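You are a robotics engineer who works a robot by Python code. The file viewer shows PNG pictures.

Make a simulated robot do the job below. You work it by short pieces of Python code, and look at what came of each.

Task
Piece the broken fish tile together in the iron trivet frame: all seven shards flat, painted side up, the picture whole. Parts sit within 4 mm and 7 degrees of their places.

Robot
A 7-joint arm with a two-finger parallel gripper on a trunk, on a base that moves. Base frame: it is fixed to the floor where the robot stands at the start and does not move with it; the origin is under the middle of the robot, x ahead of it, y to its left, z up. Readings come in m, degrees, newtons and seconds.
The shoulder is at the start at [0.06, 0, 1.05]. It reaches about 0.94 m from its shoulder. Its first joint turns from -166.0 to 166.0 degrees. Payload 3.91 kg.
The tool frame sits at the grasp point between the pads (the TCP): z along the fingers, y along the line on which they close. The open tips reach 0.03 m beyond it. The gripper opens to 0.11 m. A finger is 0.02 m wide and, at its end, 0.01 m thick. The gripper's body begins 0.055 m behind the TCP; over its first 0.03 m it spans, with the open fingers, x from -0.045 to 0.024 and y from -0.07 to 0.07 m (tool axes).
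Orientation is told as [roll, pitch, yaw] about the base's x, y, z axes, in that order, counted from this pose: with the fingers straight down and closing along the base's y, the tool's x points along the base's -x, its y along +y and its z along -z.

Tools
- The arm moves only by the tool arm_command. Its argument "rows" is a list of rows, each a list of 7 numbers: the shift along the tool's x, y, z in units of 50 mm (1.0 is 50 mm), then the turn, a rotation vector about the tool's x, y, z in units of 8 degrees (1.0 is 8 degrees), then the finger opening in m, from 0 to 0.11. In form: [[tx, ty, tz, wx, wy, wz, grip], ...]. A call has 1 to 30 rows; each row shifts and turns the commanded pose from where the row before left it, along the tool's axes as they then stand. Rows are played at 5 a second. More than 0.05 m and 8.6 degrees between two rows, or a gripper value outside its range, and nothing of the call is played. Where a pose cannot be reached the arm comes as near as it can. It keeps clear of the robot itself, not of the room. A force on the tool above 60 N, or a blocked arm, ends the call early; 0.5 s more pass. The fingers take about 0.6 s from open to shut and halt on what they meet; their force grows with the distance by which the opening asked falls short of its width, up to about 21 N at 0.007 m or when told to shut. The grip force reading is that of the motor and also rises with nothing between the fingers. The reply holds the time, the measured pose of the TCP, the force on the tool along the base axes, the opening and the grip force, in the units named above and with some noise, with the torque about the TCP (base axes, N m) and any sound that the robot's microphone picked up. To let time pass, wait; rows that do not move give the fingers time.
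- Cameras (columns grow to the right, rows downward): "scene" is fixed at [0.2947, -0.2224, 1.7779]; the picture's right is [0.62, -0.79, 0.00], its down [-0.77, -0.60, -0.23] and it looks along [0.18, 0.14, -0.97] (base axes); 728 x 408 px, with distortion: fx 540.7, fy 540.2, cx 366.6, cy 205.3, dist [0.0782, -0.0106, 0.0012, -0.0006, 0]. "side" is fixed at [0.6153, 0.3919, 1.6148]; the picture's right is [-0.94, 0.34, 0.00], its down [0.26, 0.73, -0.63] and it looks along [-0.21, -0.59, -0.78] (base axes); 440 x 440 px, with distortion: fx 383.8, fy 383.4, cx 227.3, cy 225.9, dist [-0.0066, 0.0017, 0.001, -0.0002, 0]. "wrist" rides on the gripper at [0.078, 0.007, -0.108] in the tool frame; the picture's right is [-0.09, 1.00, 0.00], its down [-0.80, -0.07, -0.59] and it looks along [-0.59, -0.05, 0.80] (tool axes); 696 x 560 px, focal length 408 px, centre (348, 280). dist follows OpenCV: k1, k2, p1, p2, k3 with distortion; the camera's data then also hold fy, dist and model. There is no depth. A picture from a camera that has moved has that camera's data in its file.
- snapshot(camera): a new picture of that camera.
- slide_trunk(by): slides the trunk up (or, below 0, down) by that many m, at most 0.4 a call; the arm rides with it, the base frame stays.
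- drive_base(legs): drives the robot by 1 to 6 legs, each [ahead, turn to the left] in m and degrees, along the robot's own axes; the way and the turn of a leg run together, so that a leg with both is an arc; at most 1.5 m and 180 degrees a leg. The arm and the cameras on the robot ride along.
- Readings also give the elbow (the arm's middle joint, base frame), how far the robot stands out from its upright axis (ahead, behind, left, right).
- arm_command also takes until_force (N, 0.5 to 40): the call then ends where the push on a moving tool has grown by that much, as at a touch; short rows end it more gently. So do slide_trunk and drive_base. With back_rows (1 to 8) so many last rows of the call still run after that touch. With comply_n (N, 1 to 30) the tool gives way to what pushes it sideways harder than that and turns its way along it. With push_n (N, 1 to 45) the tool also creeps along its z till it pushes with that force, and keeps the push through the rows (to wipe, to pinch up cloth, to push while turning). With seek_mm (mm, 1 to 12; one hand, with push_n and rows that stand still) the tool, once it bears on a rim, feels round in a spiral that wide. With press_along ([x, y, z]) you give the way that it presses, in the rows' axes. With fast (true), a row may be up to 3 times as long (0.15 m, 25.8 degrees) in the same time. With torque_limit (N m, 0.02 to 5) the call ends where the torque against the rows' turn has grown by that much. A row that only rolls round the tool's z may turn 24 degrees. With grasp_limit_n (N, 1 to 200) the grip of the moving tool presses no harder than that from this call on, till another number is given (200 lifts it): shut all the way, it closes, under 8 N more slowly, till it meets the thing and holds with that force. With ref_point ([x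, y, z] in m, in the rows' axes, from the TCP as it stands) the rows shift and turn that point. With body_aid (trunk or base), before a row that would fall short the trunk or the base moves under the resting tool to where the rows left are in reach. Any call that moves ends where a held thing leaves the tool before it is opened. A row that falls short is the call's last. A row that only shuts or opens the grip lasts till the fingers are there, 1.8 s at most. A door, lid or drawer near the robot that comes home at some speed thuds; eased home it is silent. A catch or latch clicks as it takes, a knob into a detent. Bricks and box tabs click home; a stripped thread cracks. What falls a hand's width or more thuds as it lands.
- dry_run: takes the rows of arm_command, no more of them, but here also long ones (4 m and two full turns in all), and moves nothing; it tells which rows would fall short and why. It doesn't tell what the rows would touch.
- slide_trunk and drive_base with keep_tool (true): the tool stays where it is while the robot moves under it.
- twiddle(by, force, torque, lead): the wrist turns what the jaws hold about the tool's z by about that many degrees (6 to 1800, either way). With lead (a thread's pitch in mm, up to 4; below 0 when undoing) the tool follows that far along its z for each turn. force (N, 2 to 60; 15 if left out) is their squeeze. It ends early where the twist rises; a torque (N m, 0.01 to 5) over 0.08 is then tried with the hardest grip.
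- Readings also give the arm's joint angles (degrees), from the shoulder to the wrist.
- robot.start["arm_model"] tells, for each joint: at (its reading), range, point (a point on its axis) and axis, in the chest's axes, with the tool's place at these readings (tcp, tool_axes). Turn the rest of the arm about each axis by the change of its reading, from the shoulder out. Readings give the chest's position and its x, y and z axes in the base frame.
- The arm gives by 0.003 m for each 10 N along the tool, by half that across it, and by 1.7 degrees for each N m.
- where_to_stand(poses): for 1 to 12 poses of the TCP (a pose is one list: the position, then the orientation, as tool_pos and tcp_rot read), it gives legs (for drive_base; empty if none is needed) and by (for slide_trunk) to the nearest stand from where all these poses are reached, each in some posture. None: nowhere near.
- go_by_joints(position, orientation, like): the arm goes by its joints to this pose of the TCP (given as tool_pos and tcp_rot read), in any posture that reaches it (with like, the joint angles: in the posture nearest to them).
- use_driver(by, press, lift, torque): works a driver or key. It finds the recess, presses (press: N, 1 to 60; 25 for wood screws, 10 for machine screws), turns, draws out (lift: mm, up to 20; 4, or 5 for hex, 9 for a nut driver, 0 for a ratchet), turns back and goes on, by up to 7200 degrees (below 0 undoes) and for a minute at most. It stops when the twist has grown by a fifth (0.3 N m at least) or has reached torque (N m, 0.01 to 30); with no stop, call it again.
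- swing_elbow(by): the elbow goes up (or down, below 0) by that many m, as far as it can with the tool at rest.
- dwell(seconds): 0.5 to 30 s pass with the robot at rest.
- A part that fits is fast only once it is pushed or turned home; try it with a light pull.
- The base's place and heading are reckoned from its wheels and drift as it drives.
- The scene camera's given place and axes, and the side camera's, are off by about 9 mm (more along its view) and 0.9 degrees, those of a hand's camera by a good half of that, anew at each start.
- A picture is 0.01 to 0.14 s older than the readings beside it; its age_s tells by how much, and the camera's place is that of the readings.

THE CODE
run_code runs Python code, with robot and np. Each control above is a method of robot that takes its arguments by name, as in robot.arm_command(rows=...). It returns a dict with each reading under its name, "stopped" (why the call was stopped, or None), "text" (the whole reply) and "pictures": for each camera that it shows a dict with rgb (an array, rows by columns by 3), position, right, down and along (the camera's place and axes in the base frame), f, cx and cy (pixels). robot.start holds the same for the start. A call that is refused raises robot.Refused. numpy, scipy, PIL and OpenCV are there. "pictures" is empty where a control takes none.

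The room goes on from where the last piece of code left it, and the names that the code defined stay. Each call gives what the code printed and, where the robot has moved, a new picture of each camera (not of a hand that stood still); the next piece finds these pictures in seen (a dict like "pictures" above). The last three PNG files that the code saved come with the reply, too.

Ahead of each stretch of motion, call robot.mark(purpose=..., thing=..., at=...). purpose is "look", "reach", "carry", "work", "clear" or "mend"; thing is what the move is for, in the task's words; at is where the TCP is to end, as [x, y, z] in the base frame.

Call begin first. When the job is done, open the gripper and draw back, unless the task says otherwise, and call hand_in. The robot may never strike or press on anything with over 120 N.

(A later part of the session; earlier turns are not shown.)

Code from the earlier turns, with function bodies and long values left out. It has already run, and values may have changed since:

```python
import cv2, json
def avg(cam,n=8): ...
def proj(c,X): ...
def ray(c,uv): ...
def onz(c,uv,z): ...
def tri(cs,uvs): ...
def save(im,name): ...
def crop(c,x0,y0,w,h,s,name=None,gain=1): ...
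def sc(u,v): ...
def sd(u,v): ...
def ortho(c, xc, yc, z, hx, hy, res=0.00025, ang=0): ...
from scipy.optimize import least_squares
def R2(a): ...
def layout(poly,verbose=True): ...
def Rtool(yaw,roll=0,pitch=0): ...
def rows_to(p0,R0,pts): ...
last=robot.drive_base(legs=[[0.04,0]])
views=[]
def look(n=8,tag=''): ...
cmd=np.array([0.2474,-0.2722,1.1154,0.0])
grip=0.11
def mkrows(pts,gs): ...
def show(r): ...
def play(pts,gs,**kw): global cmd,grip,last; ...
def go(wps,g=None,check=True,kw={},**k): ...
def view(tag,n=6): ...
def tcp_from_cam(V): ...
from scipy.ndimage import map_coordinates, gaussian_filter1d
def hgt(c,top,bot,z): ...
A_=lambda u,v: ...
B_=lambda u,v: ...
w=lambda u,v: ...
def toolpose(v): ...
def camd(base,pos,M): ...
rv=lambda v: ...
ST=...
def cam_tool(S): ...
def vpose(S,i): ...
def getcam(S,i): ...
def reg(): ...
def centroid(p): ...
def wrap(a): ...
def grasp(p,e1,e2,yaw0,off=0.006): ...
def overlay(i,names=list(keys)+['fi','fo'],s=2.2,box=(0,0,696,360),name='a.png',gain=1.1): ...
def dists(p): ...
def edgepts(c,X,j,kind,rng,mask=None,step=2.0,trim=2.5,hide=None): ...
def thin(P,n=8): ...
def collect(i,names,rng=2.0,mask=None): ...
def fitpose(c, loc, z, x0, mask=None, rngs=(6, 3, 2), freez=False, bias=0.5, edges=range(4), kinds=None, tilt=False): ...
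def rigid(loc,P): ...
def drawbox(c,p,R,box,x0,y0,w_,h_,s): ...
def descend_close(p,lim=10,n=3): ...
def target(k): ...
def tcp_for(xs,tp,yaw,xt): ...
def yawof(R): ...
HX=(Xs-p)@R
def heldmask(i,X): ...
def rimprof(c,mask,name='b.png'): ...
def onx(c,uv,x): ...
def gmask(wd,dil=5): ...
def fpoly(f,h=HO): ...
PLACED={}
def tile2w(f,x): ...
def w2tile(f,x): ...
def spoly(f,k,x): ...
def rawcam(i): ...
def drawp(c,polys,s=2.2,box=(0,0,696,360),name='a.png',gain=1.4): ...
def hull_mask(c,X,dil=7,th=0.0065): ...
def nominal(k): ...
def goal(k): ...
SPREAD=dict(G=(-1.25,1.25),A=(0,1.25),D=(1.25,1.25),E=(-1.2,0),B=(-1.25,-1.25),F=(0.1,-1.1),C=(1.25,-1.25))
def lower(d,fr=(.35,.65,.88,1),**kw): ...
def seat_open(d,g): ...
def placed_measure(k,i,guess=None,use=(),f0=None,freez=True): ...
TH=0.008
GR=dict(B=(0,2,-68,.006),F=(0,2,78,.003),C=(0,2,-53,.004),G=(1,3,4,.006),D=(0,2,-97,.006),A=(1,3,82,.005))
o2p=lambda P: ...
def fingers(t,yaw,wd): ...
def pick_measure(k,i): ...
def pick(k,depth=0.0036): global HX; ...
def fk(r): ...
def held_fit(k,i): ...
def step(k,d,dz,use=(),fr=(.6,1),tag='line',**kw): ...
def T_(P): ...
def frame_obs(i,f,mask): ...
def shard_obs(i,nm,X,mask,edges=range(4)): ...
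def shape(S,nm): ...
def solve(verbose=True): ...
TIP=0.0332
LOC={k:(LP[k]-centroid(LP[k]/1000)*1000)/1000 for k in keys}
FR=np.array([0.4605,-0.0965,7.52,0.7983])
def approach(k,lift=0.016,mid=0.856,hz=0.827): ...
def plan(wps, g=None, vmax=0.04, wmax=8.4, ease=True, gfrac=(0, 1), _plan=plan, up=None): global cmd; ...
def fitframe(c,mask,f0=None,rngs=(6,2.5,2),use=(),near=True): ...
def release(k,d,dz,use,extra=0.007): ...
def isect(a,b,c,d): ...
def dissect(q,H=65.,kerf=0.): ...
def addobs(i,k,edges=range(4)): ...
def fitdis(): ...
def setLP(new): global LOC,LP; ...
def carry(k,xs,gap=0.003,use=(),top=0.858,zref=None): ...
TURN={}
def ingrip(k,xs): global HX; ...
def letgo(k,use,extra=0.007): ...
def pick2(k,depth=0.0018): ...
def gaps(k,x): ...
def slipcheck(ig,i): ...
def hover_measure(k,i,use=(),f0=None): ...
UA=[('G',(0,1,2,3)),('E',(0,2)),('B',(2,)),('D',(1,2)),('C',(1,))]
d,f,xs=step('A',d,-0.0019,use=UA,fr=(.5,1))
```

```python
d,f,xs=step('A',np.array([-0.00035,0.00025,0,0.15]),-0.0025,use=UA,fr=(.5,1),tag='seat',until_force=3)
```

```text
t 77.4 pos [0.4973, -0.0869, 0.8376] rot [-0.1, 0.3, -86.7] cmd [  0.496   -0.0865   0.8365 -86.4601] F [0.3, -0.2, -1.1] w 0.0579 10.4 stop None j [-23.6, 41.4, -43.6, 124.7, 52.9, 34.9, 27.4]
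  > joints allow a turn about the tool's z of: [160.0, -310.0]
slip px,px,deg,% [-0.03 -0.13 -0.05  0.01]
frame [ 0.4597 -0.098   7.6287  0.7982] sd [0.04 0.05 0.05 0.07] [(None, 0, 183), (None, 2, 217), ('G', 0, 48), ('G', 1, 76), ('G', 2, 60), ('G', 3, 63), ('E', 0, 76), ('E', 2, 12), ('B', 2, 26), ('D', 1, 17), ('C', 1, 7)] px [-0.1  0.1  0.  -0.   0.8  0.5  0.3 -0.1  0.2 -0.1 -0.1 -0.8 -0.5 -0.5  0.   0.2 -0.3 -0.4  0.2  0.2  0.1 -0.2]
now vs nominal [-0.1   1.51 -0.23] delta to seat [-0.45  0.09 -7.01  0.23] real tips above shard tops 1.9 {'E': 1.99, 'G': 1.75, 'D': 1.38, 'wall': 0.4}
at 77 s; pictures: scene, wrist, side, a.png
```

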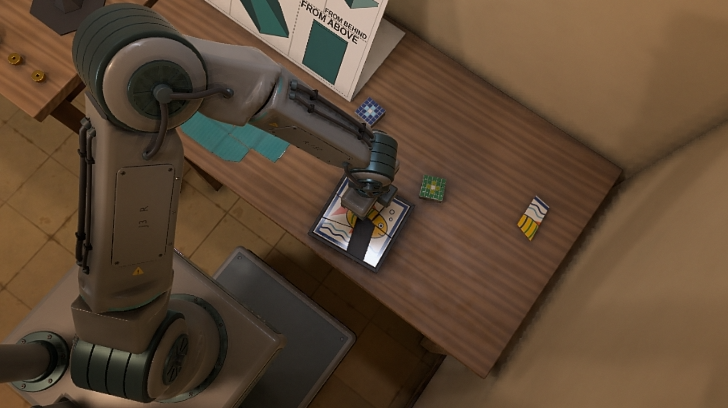

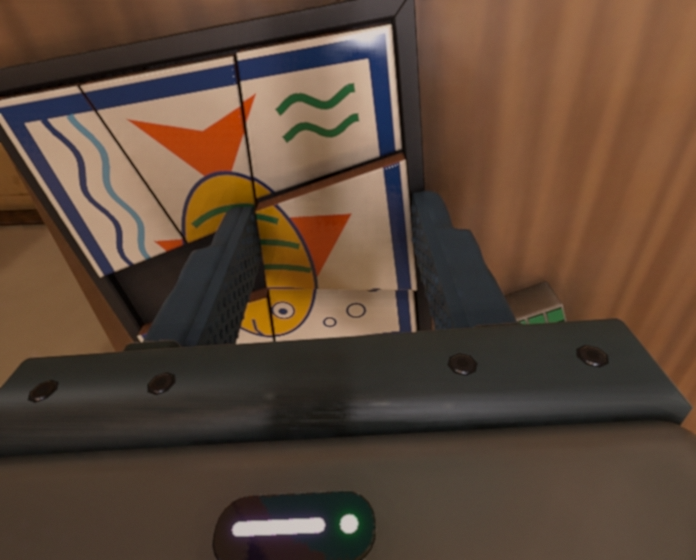

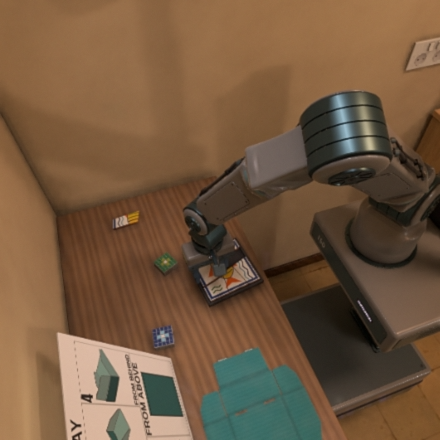

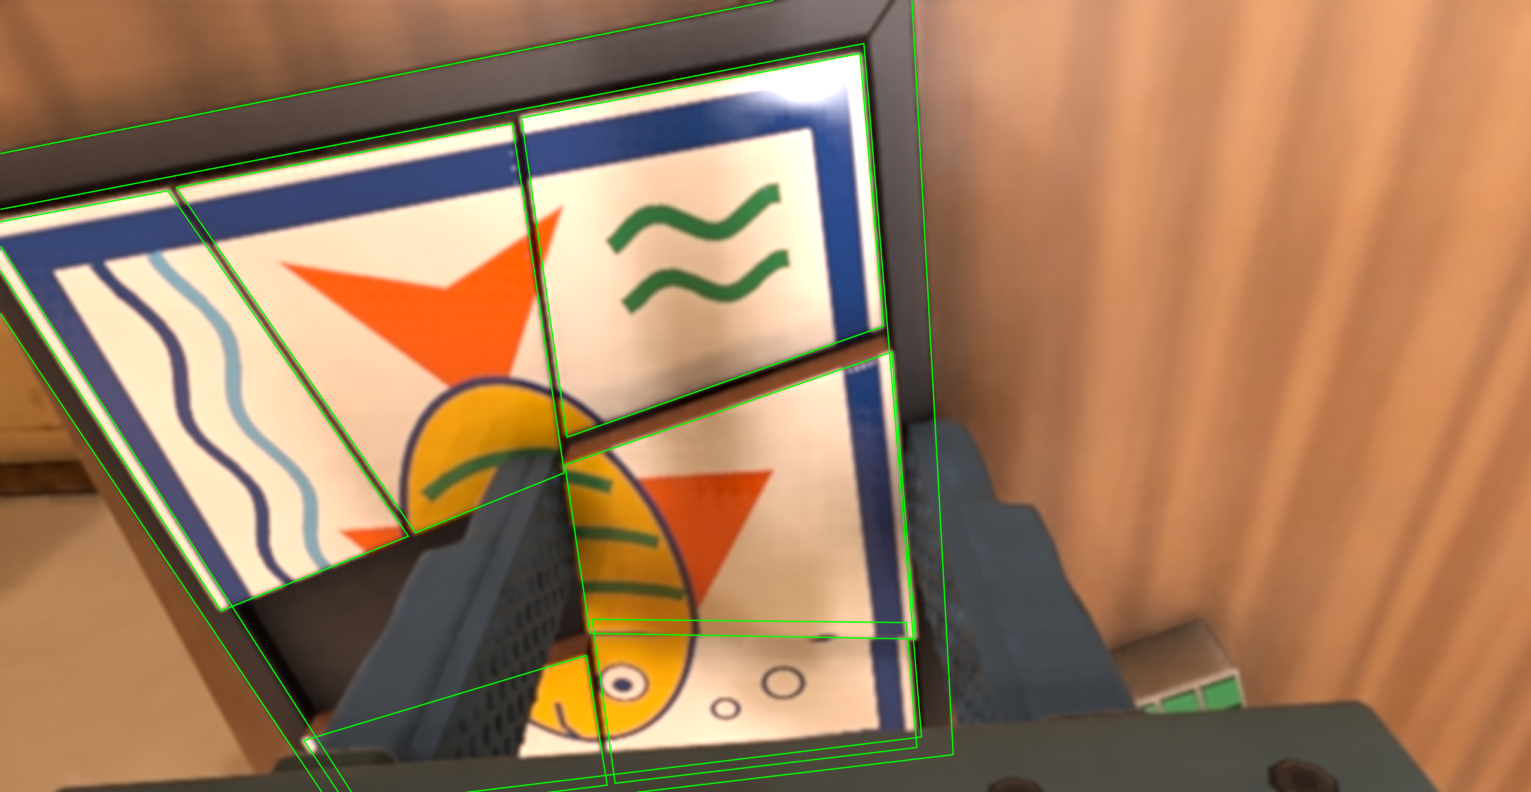

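```python
d,f,xs=step('A',np.array([-0.0006,0.0,0,0.1]),-0.0009,use=UA,fr=(1,),tag='seat')
g_=gaps('A',w2tile(f,xs))
if min(g_.values())>0.5 and d[2]>-0.0068 and last['wrist_force'][2]<1.0: f=letgo('A',UA,extra=0.006)
```

```text
t 78.1 pos [0.4957, -0.0855, 0.8352] rot [-0.1, 0.0, -86.2] cmd [  0.4954  -0.0865   0.8356 -86.3601] F [0.1, -0.4, -0.2] w 0.0579 10.4 stop None j [-23.4, 41.4, -43.2, 125.0, 53.1, 34.5, 26.7]
  > joints allow a turn about the tool's z of: [160.0, -310.0]
slip px,px,deg,% [-0.03 -0.12 -0.05  0.  ]
frame [ 0.4599 -0.0971  7.9041  0.7987] sd [0.04 0.05 0.05 0.06] [(None, 0, 180), (None, 2, 228), ('G', 0, 44), ('G', 1, 77), ('G', 2, 61), ('E', 0, 77), ('E', 2, 11), ('B', 2, 26), ('D', 1, 17), ('C', 1, 9)] px [ 0.  -0.  -0.   0.   0.6  0.2  0.3 -0.1  0.2 -0.1 -0.6 -0.4 -0.1  0.1 -0.3 -0.4  0.3  0.2  0.2  0. ]
now vs nominal [-0.56  0.06  0.09] delta to seat [ 1.08 -0.16 -4.98 -0.09] real tips above shard tops -0.14 {'E': 0.41, 'G': 0.85, 'D': 1.74, 'wall': 1.69}
at 78 s; pictures: scene, wrist, side, a.png
```

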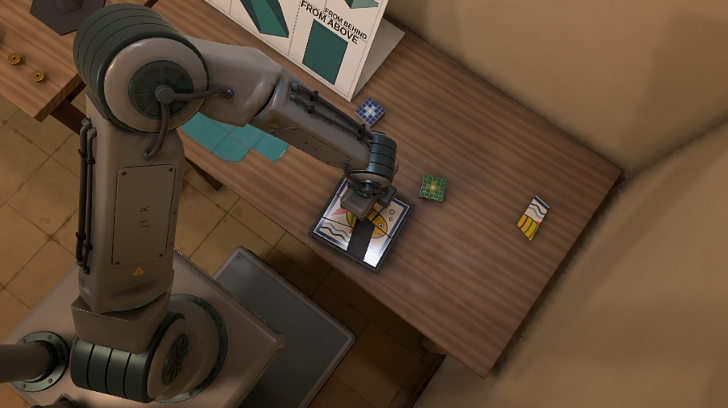

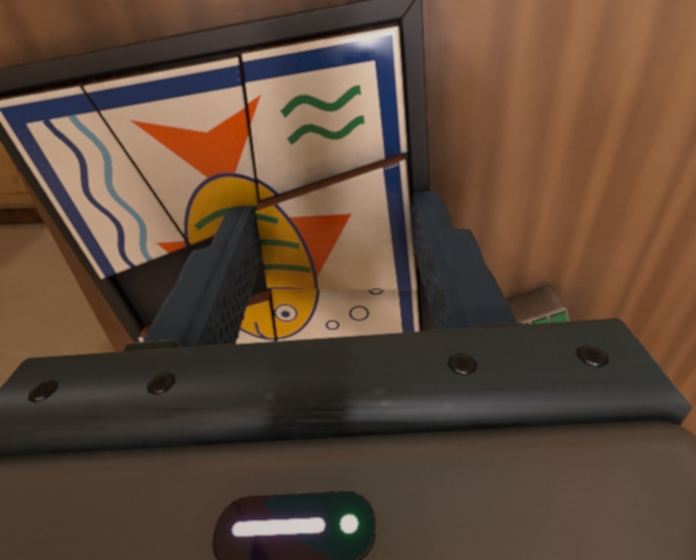

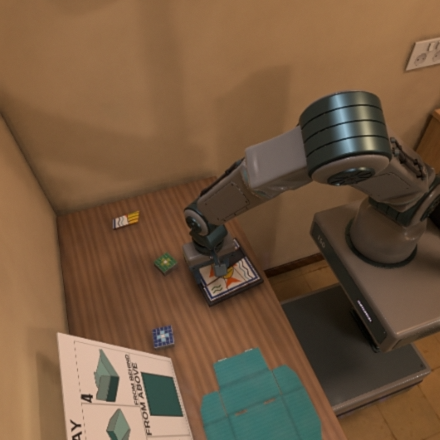

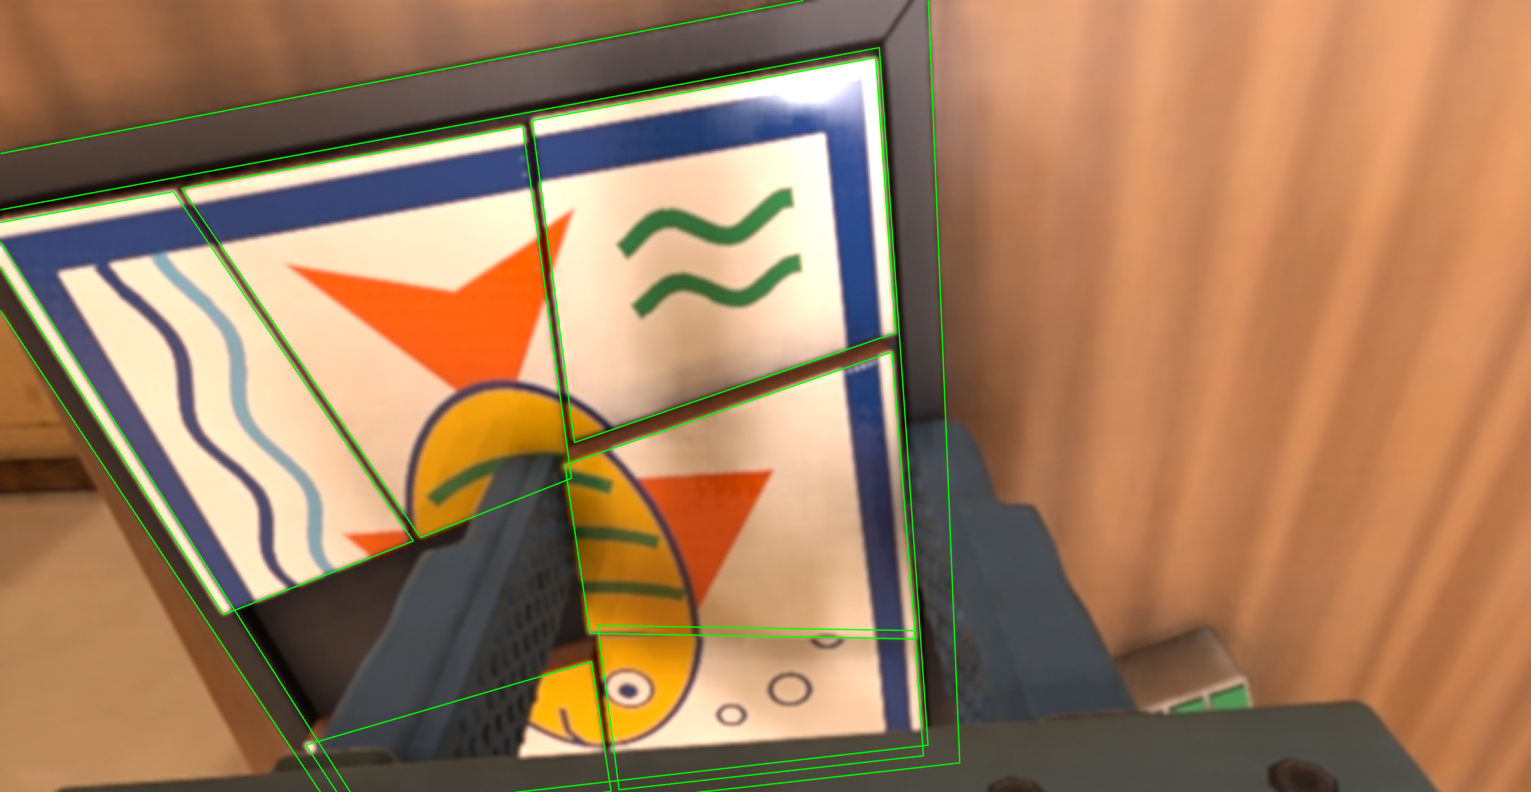

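```python
p=cmd+[0.0006,0,0.0006,0];play([p,p],[grip,0.064])
V=view('relA');reg();x,f=placed_measure('A',len(views)-1,use=UA,f0=f);PLACED['A']=x;print(gaps('A',x))
crop(V,150,90,300,260,5,'b.png',1.3)
```

```text
t 79.1 pos [0.4973, -0.0868, 0.8367] rot [-0.1, 0.1, -86.1] cmd [  0.496   -0.0865   0.8362 -86.3601] F [0.8, -0.8, 0.4] w 0.064 0.0 stop None j [-23.4, 41.5, -43.3, 124.7, 52.9, 34.7, 27.0]
  > joints allow a turn about the tool's z of: [160.0, -310.0]
frame [ 0.4597 -0.098   7.701   0.799 ] sd [0.04 0.05 0.04 0.06] [(None, 0, 220), (None, 2, 225), ('G', 0, 47), ('G', 1, 77), ('G', 2, 57), ('E', 0, 77), ('E', 2, 10), ('B', 2, 27), ('D', 1, 21), ('C', 1, 9)] px [ 0.1 -0.2 -0.  -0.   0.6  0.4  0.4  0.1  0.2 -0.1 -0.6 -0.4  0.1  0.  -0.3 -0.4  0.3  0.4  0.  -0. ]
A vs nominal [-0.05  0.84 -0.57] [(0, 59), (1, 31), (2, 63), (3, 62)] [-2.3 -0.8  2.7  2.7 -1.3 -1.3  1.3  2.7] | free fit [-0.41  0.9  -0.47] dz 0.68 tilt [-0.14  0.97]
{'E': 1.39, 'G': 1.56, 'D': 1.02, 'wall': 0.93}
at 79 s; pictures: scene, wrist, side, a.png, b.png
```

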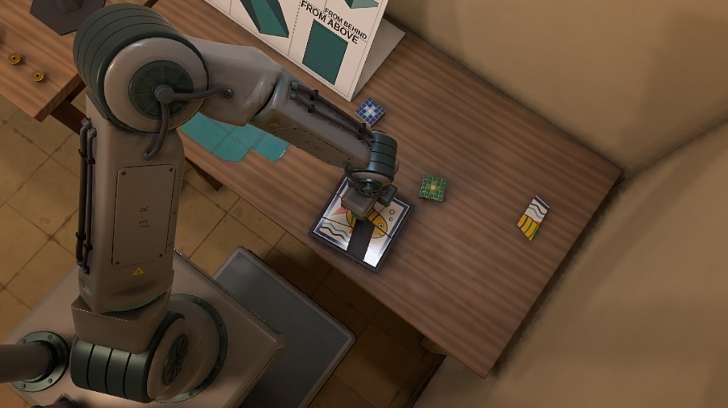

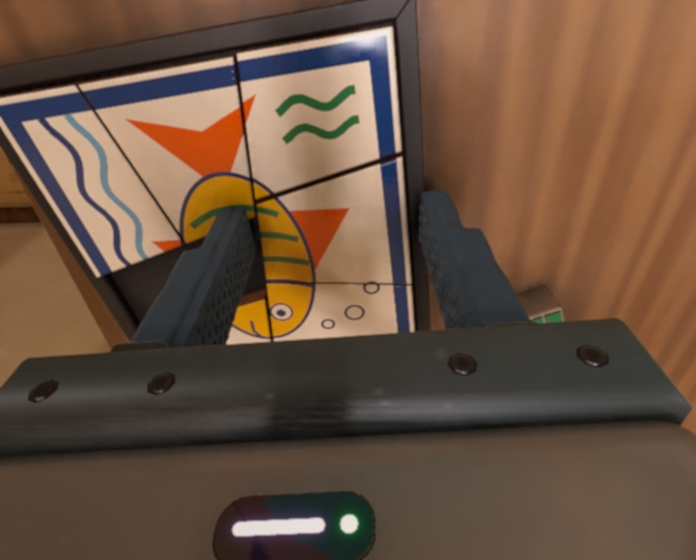

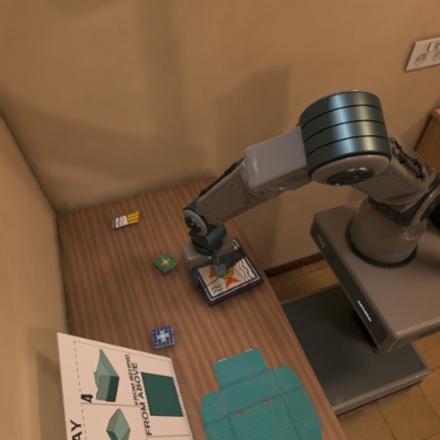

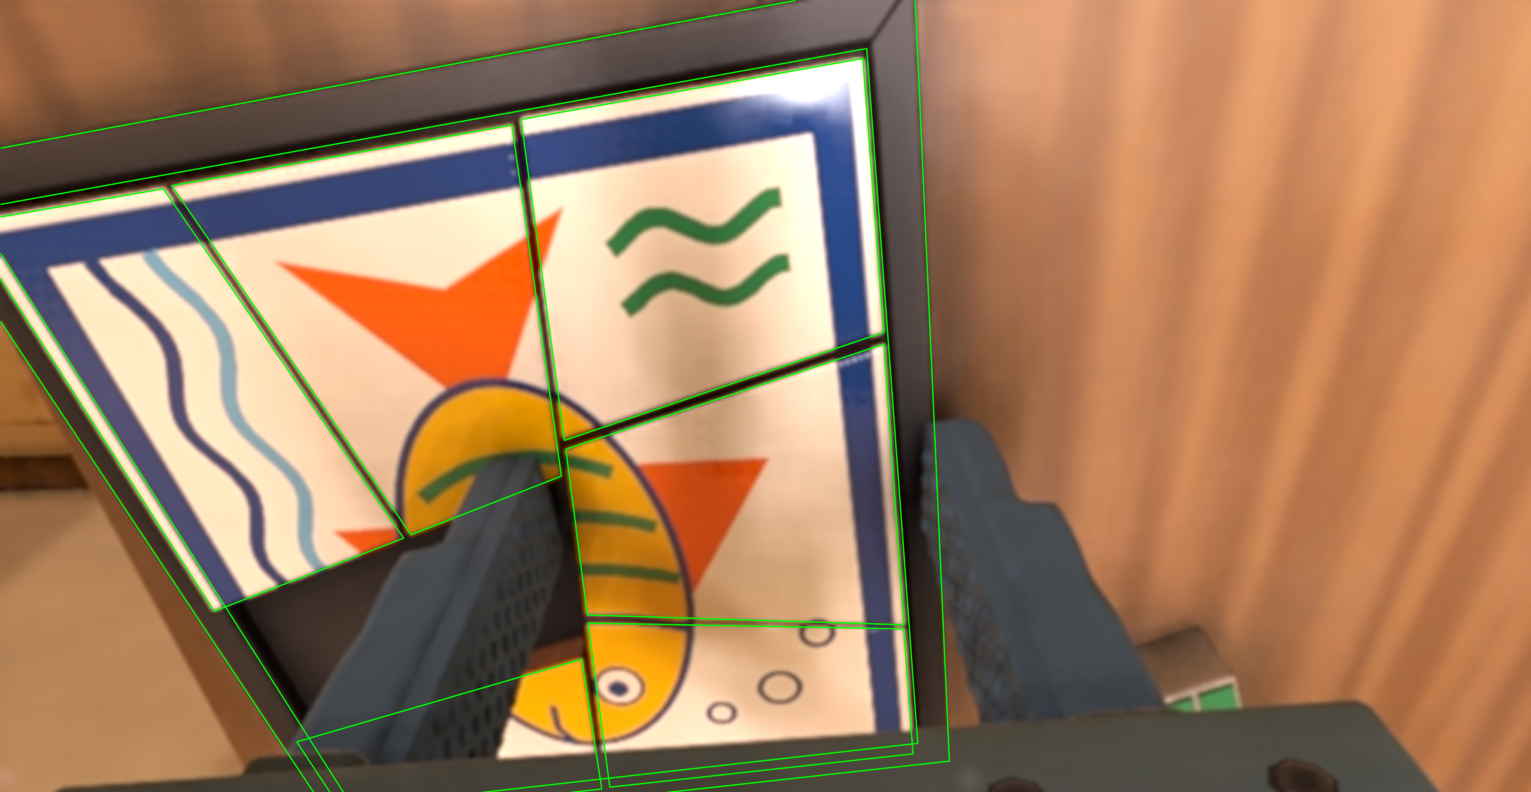

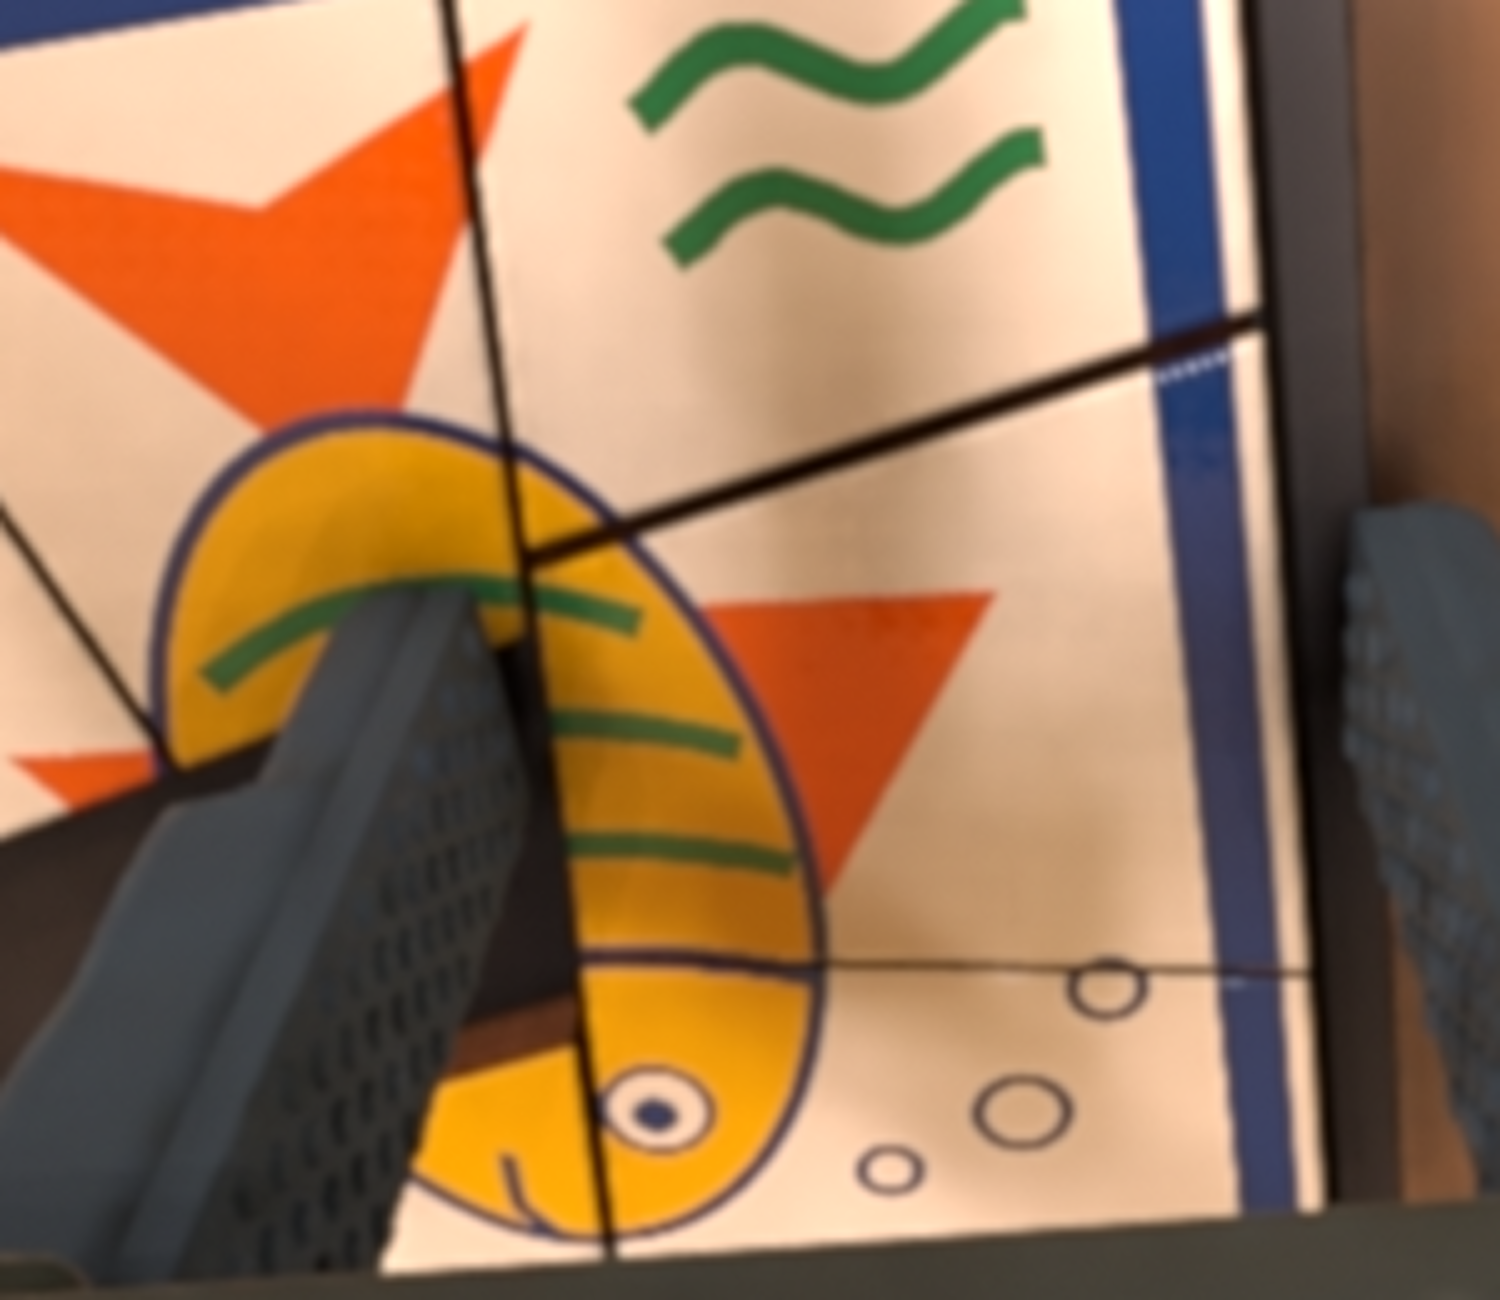

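```python
BIAS=np.array([-0.0008,0.0004,0.0003,0])
d,xs,Xs=approach('F',hz=0.825)
```

```text
[[0.0, 0.0, 0.016, 0.0], [0.008, -0.0123, 0.017, 4.2641], [0.0227, -0.0347, 0.0185, 12.0171]]
t 82.3 pos [0.667, -0.3481, 0.8243] rot [-0.2, 0.2, 4.3] cmd [ 0.6671 -0.3487  0.8253  4.3494] F [0.1, 0.4, -0.1] w 0.049 0.0 stop None j [19.4, 64.9, -25.6, 61.1, 26.8, 59.3, -49.6]
  > joints allow a turn about the tool's z of: [240.0, -160.0]
shift from model [-0.58  0.87 -0.09 -0.39] [(0, 35), (1, 72), (2, 42), (3, 56)] [-0.9  0.6  0.2  0.1  0.1 -0.2  0.4 -0.1] delta (tips to top) [ 0.06  0.39 -8.99  0.07]
at 82 s; pictures: scene, wrist, side, a.png
```

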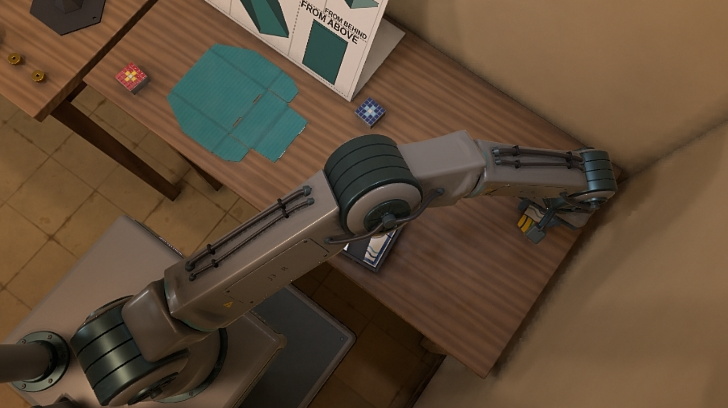

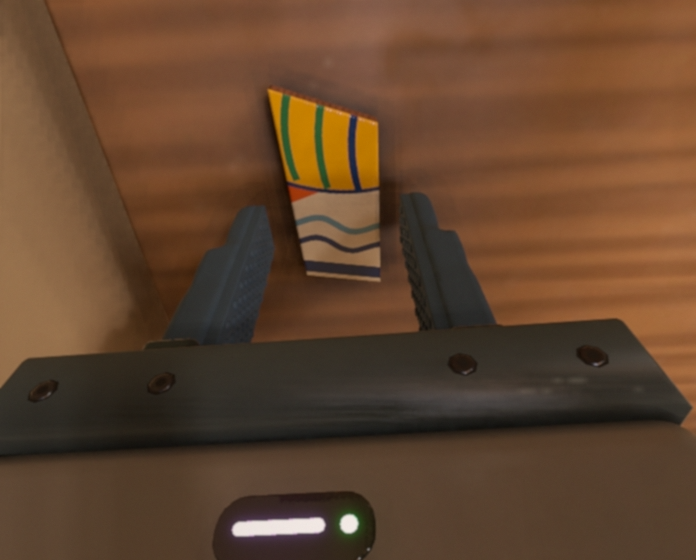

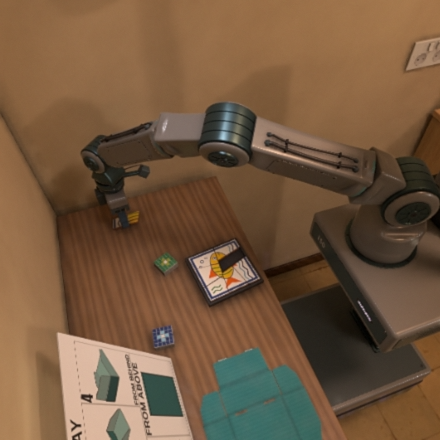

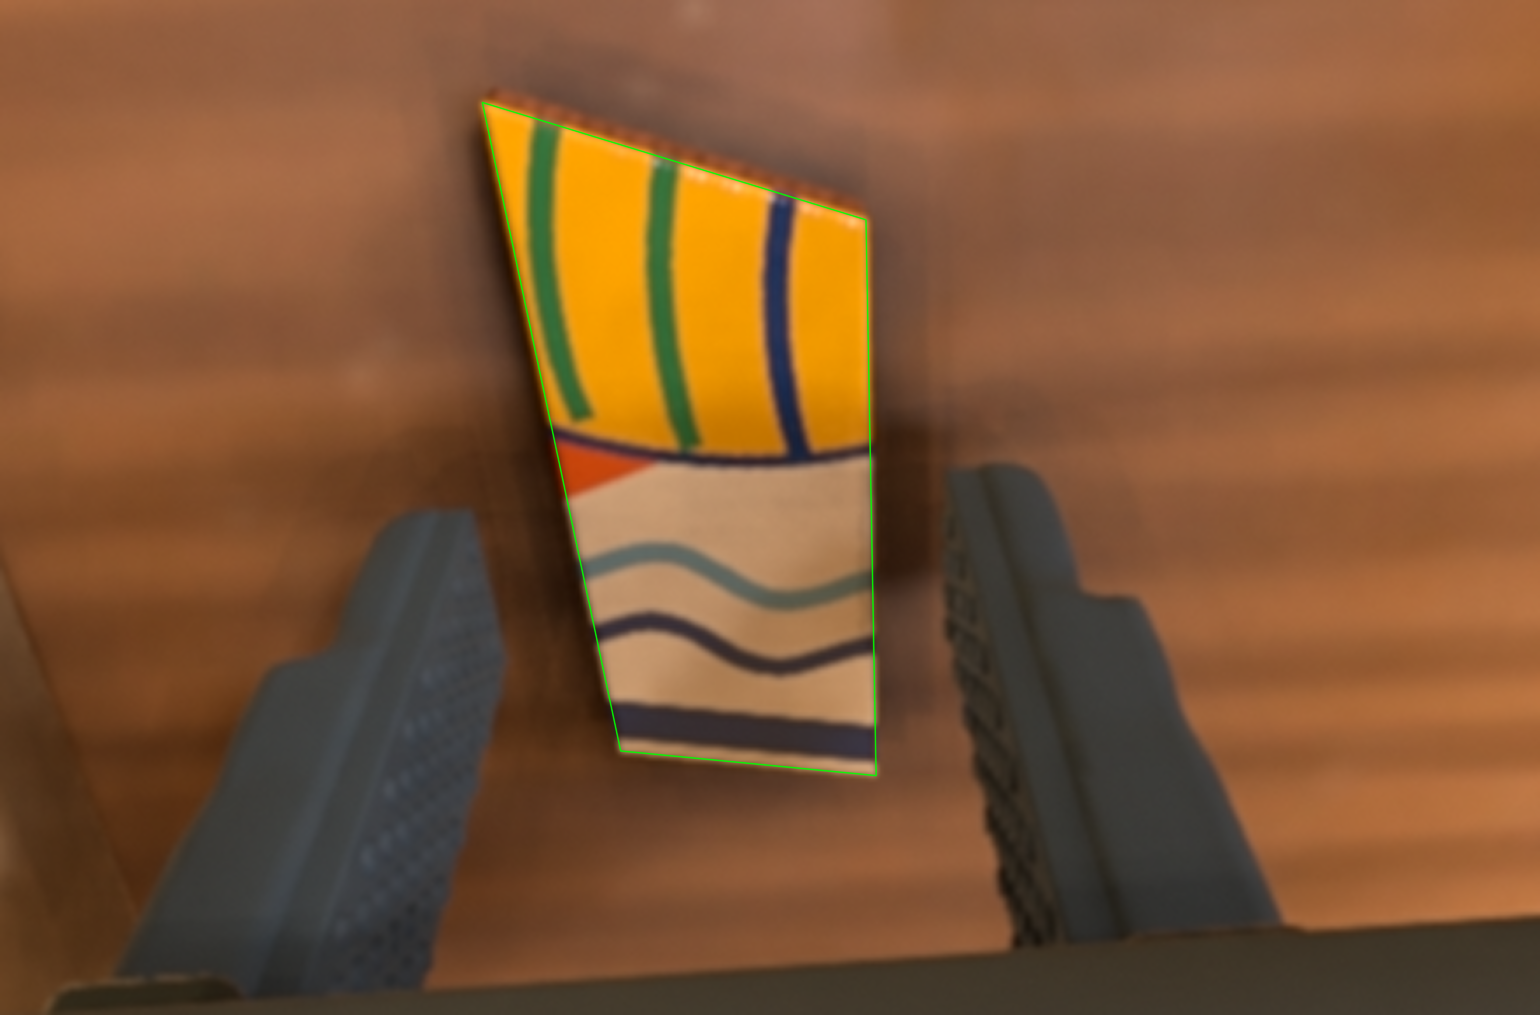

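```python
GR['F']=(1,3,4,.0065)
xs=pick2('F',0.0016)
best=max(((min(gaps('F',nominal('F')+[u/1000,v/1000,a]).values()),u,v,a) for u in np.arange(-.5,1.01,.15) for v in np.arange(-1.4,0,.15) for a in(-.2,0,.2)));print(best,gaps('F',nominal('F')+[best[1]/1000,best[2]/1000,best[3]]))
print(gaps('F',nominal('F')+[.0004,-.0008,0]))
```

```text
shift from model [-0.58  0.87 -0.09 -0.39] [(0, 35), (1, 72), (2, 42), (3, 56)] [-0.9  0.6  0.2  0.1  0.1 -0.2  0.4 -0.1] delta (tips to top) [ 1.55  0.5  -8.99  0.07]
t 83.4 pos [0.6695, -0.3479, 0.8139] rot [-0.2, 0.1, 4.1] cmd [ 0.6687 -0.3482  0.8147  4.4183] F [-0.1, -0.6, 0.6] w 0.049 0.0 stop None j [19.5, 65.8, -25.3, 61.0, 26.9, 58.4, -49.4]
  > joints allow a turn about the tool's z of: [240.0, -150.0]
shift from model [ 1.03  1.11 -0.14  0.13] [(0, 37), (1, 75), (2, 48), (3, 65)] [-0.8  1.1  0.  -0.3  0.3 -0.1  0.  -0.3] delta (tips to top) [ 0.77 -0.28  1.95  0.17]
dz left 0.00035212657744958654
t 84.8 pos [0.6697, -0.3482, 0.8135] rot [-0.1, 0.1, 4.3] cmd [ 0.6687 -0.3482  0.8147  4.4183] F [-0.6, -0.1, -0.1] w 0.0331 10.1 stop None j [19.5, 65.9, -25.2, 60.8, 26.9, 58.4, -49.6]
  > mean force: [-0.01, -0.12, 0.05]
  > joints allow a turn about the tool's z of: [240.0, -150.0]
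depth 2.2 tilt [ 0.   -0.64] [(0, 37), (1, 57), (2, 45), (3, 43)] [-1.1  0.9  0.3 -0.1 -0.1 -0.   0.4 -0.2]
(1.19, np.float64(0.10000000000000009), np.float64(-0.6500000000000004), 0) {'E': 1.26, 'B': 1.19, 'C': 1.28, 'D': 1.28, 'A': 1.38, 'wall': 1.21}
{'E': 1.51, 'B': 1.45, 'C': 1.01, 'D': 1.38, 'A': 1.48, 'wall': 1.06}
at 85 s; pictures: scene, wrist, side, a.png
```

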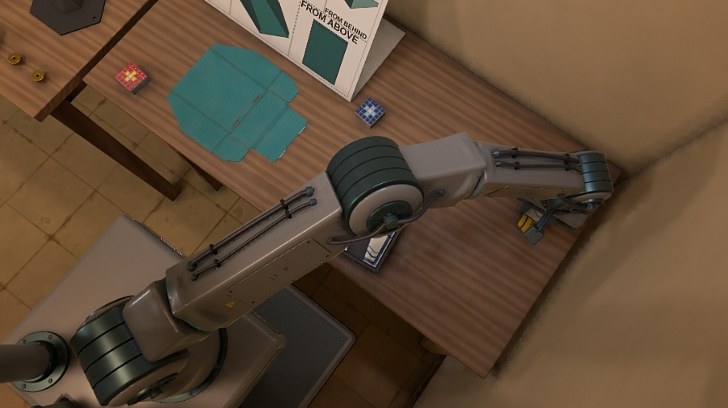

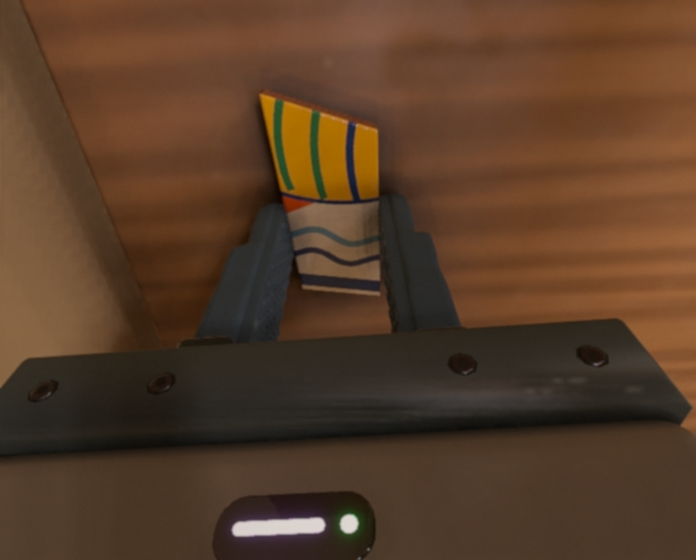

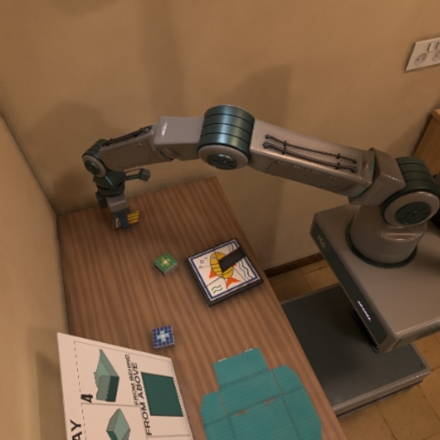

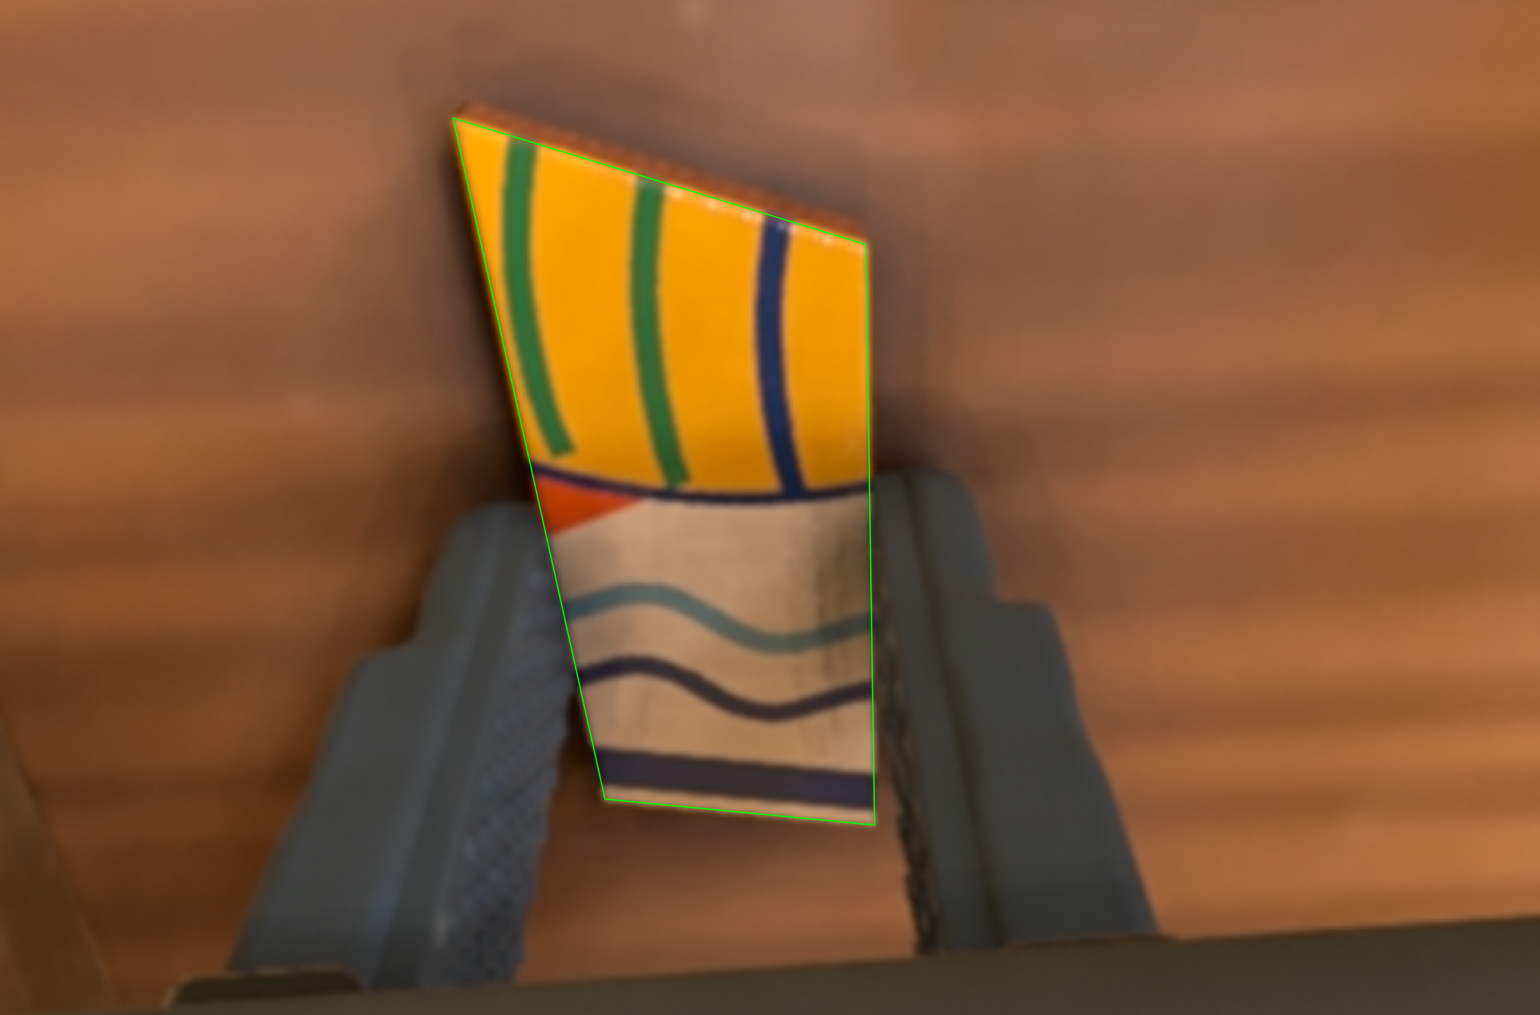

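```python
SPREAD['F']=(0.1,-0.65);TURN['F']=-1
UF=[('G',(0,3)),('E',(0,1,2,3)),('B',(0,1,2,3)),('D',(2,3)),('C',(1,2,3)),('A',(1,2))]
d,f,xs=carry('F',xs,gap=0.0022,use=UF)
```

```text
t 89.7 pos [0.4279, -0.1166, 0.8408] rot [0.2, 0.1, -160.2] cmd [   0.427    -0.1177    0.8406 -160.2537] F [-0.3, -0.8, -0.9] w 0.0329 10.4 stop None j [-29.2, 44.0, -57.4, 135.6, 68.0, 39.0, 78.5]
  > joints allow a turn about the tool's z of: [100.0, -360.0]
slip px,px,deg,% [ 0.02 -0.11 -0.01 -0.14]
frame [ 0.4588 -0.097   7.5091  0.798 ] sd [0.05 0.03 0.04 0.05] [(None, 1, 293), (None, 2, 59), (None, 3, 267), ('G', 0, 59), ('G', 3, 32), ('E', 0, 77), ('E', 1, 56), ('E', 3, 67), ('B', 0, 33), ('B', 1, 69), ('B', 3, 42), ('D', 2, 77), ('D', 3, 45), ('C', 1, 27), ('C', 2, 40), ('C', 3, 59), ('A', 1, 52), ('A', 2, 34)] px [ 0.  -0.  -0.2 -0.4  0.   0.2  0.7  0.5 -0.7 -0.9 -0.6 -0.4  0.1  0.1  0.1  0.1 -0.1  0.   0.3  0.5 -0.2 -0.1  0.1 -0.1  0.7  0.5 -0.2 -0.3  0.6  0.7  0.3  0.4  0.4  0.4 -0.4 -0.4]
now vs nominal [-1.75  0.65  0.12] delta to seat [ -1.05  -1.99 -11.13  -0.12] real tips above shard tops 5.54 {'E': -0.33, 'B': -0.32, 'G': 5.56, 'C': 2.91, 'D': 0.29, 'A': 0.4, 'wall': 2.49}
at 90 s; pictures: scene, wrist, side, a.png
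```

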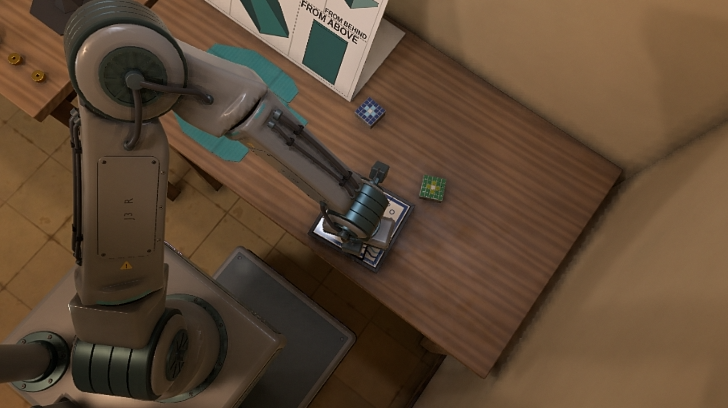

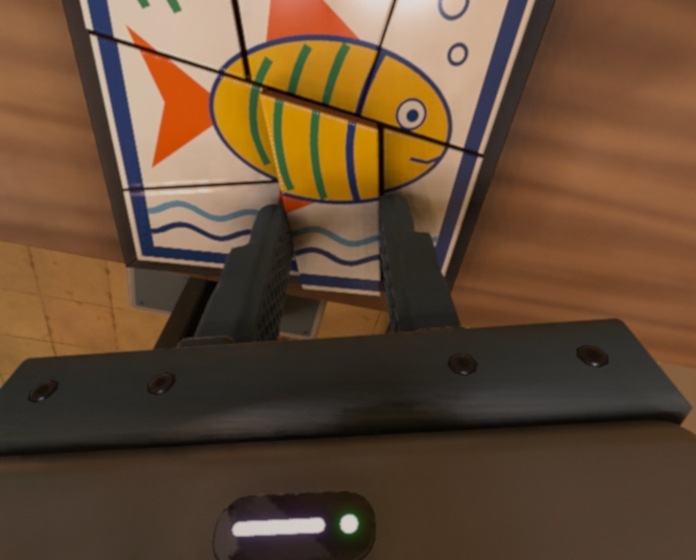

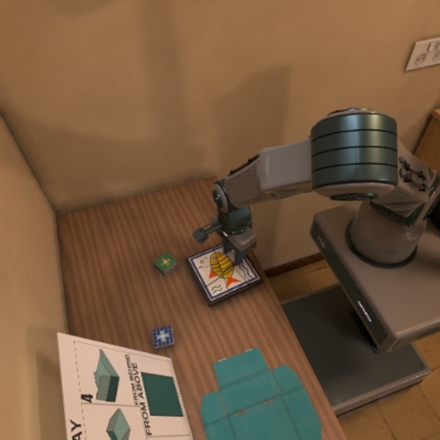

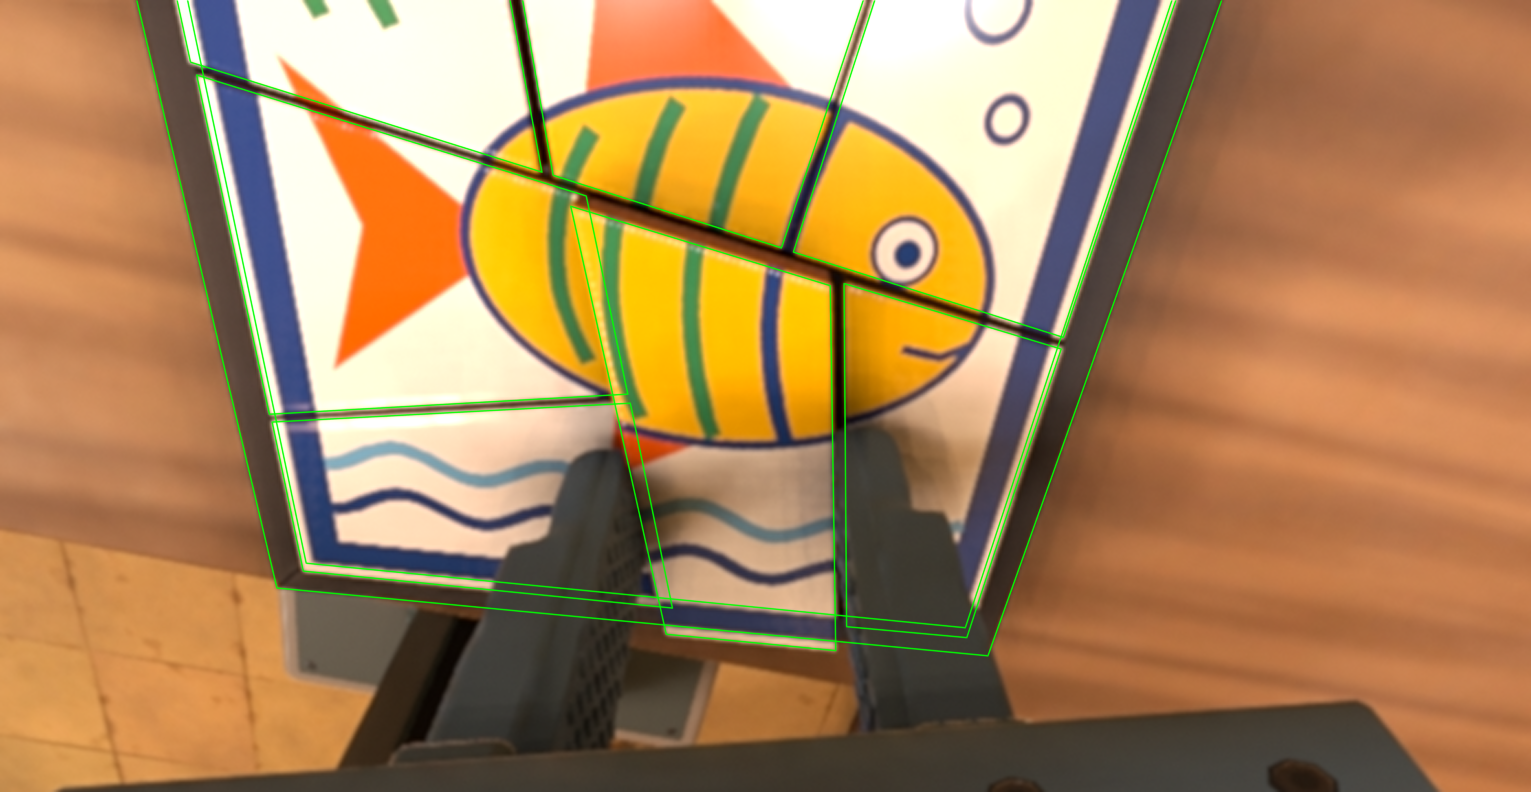

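```python
d,f,xs=step('F',d,-0.0018,use=UF,fr=(.4,1))
```

```text
t 90.5 pos [0.4272, -0.1191, 0.8385] rot [0.1, 0.0, -160.1] cmd [   0.4259   -0.1197    0.8388 -160.3742] F [-0.5, 0.0, -0.5] w 0.0329 9.6 stop None j [-28.4, 44.3, -57.0, 135.5, 68.4, 38.9, 77.7]
  > joints allow a turn about the tool's z of: [100.0, -360.0]
slip px,px,deg,% [ 0.02 -0.11 -0.01 -0.13]
frame [ 0.4586 -0.0972  7.4985  0.7981] sd [0.05 0.03 0.04 0.05] [(None, 1, 291), (None, 2, 69), (None, 3, 265), ('G', 0, 58), ('G', 3, 32), ('E', 0, 79), ('E', 1, 60), ('E', 3, 68), ('B', 0, 33), ('B', 1, 71), ('B', 3, 46), ('D', 2, 76), ('D', 3, 48), ('C', 2, 41), ('C', 3, 56), ('A', 1, 52), ('A', 2, 33)] px [ 0.   0.  -0.2 -0.3  0.   0.2  0.8  0.5 -0.7 -0.9 -0.6 -0.4  0.1  0.1  0.1  0.2 -0.1 -0.1  0.3  0.5 -0.2 -0.1  0.2 -0.1  0.8  0.5  0.6  0.7  0.3  0.4  0.4  0.3 -0.5 -0.5]
now vs nominal [ 0.93 -0.53  0.12] delta to seat [-0.23  0.82 -8.71 -0.12] real tips above shard tops 3.12 {'E': 2.0, 'B': 2.01, 'C': 0.5, 'D': 1.01, 'A': 1.14, 'wall': 1.31}
at 91 s; pictures: scene, wrist, side, a.png
```

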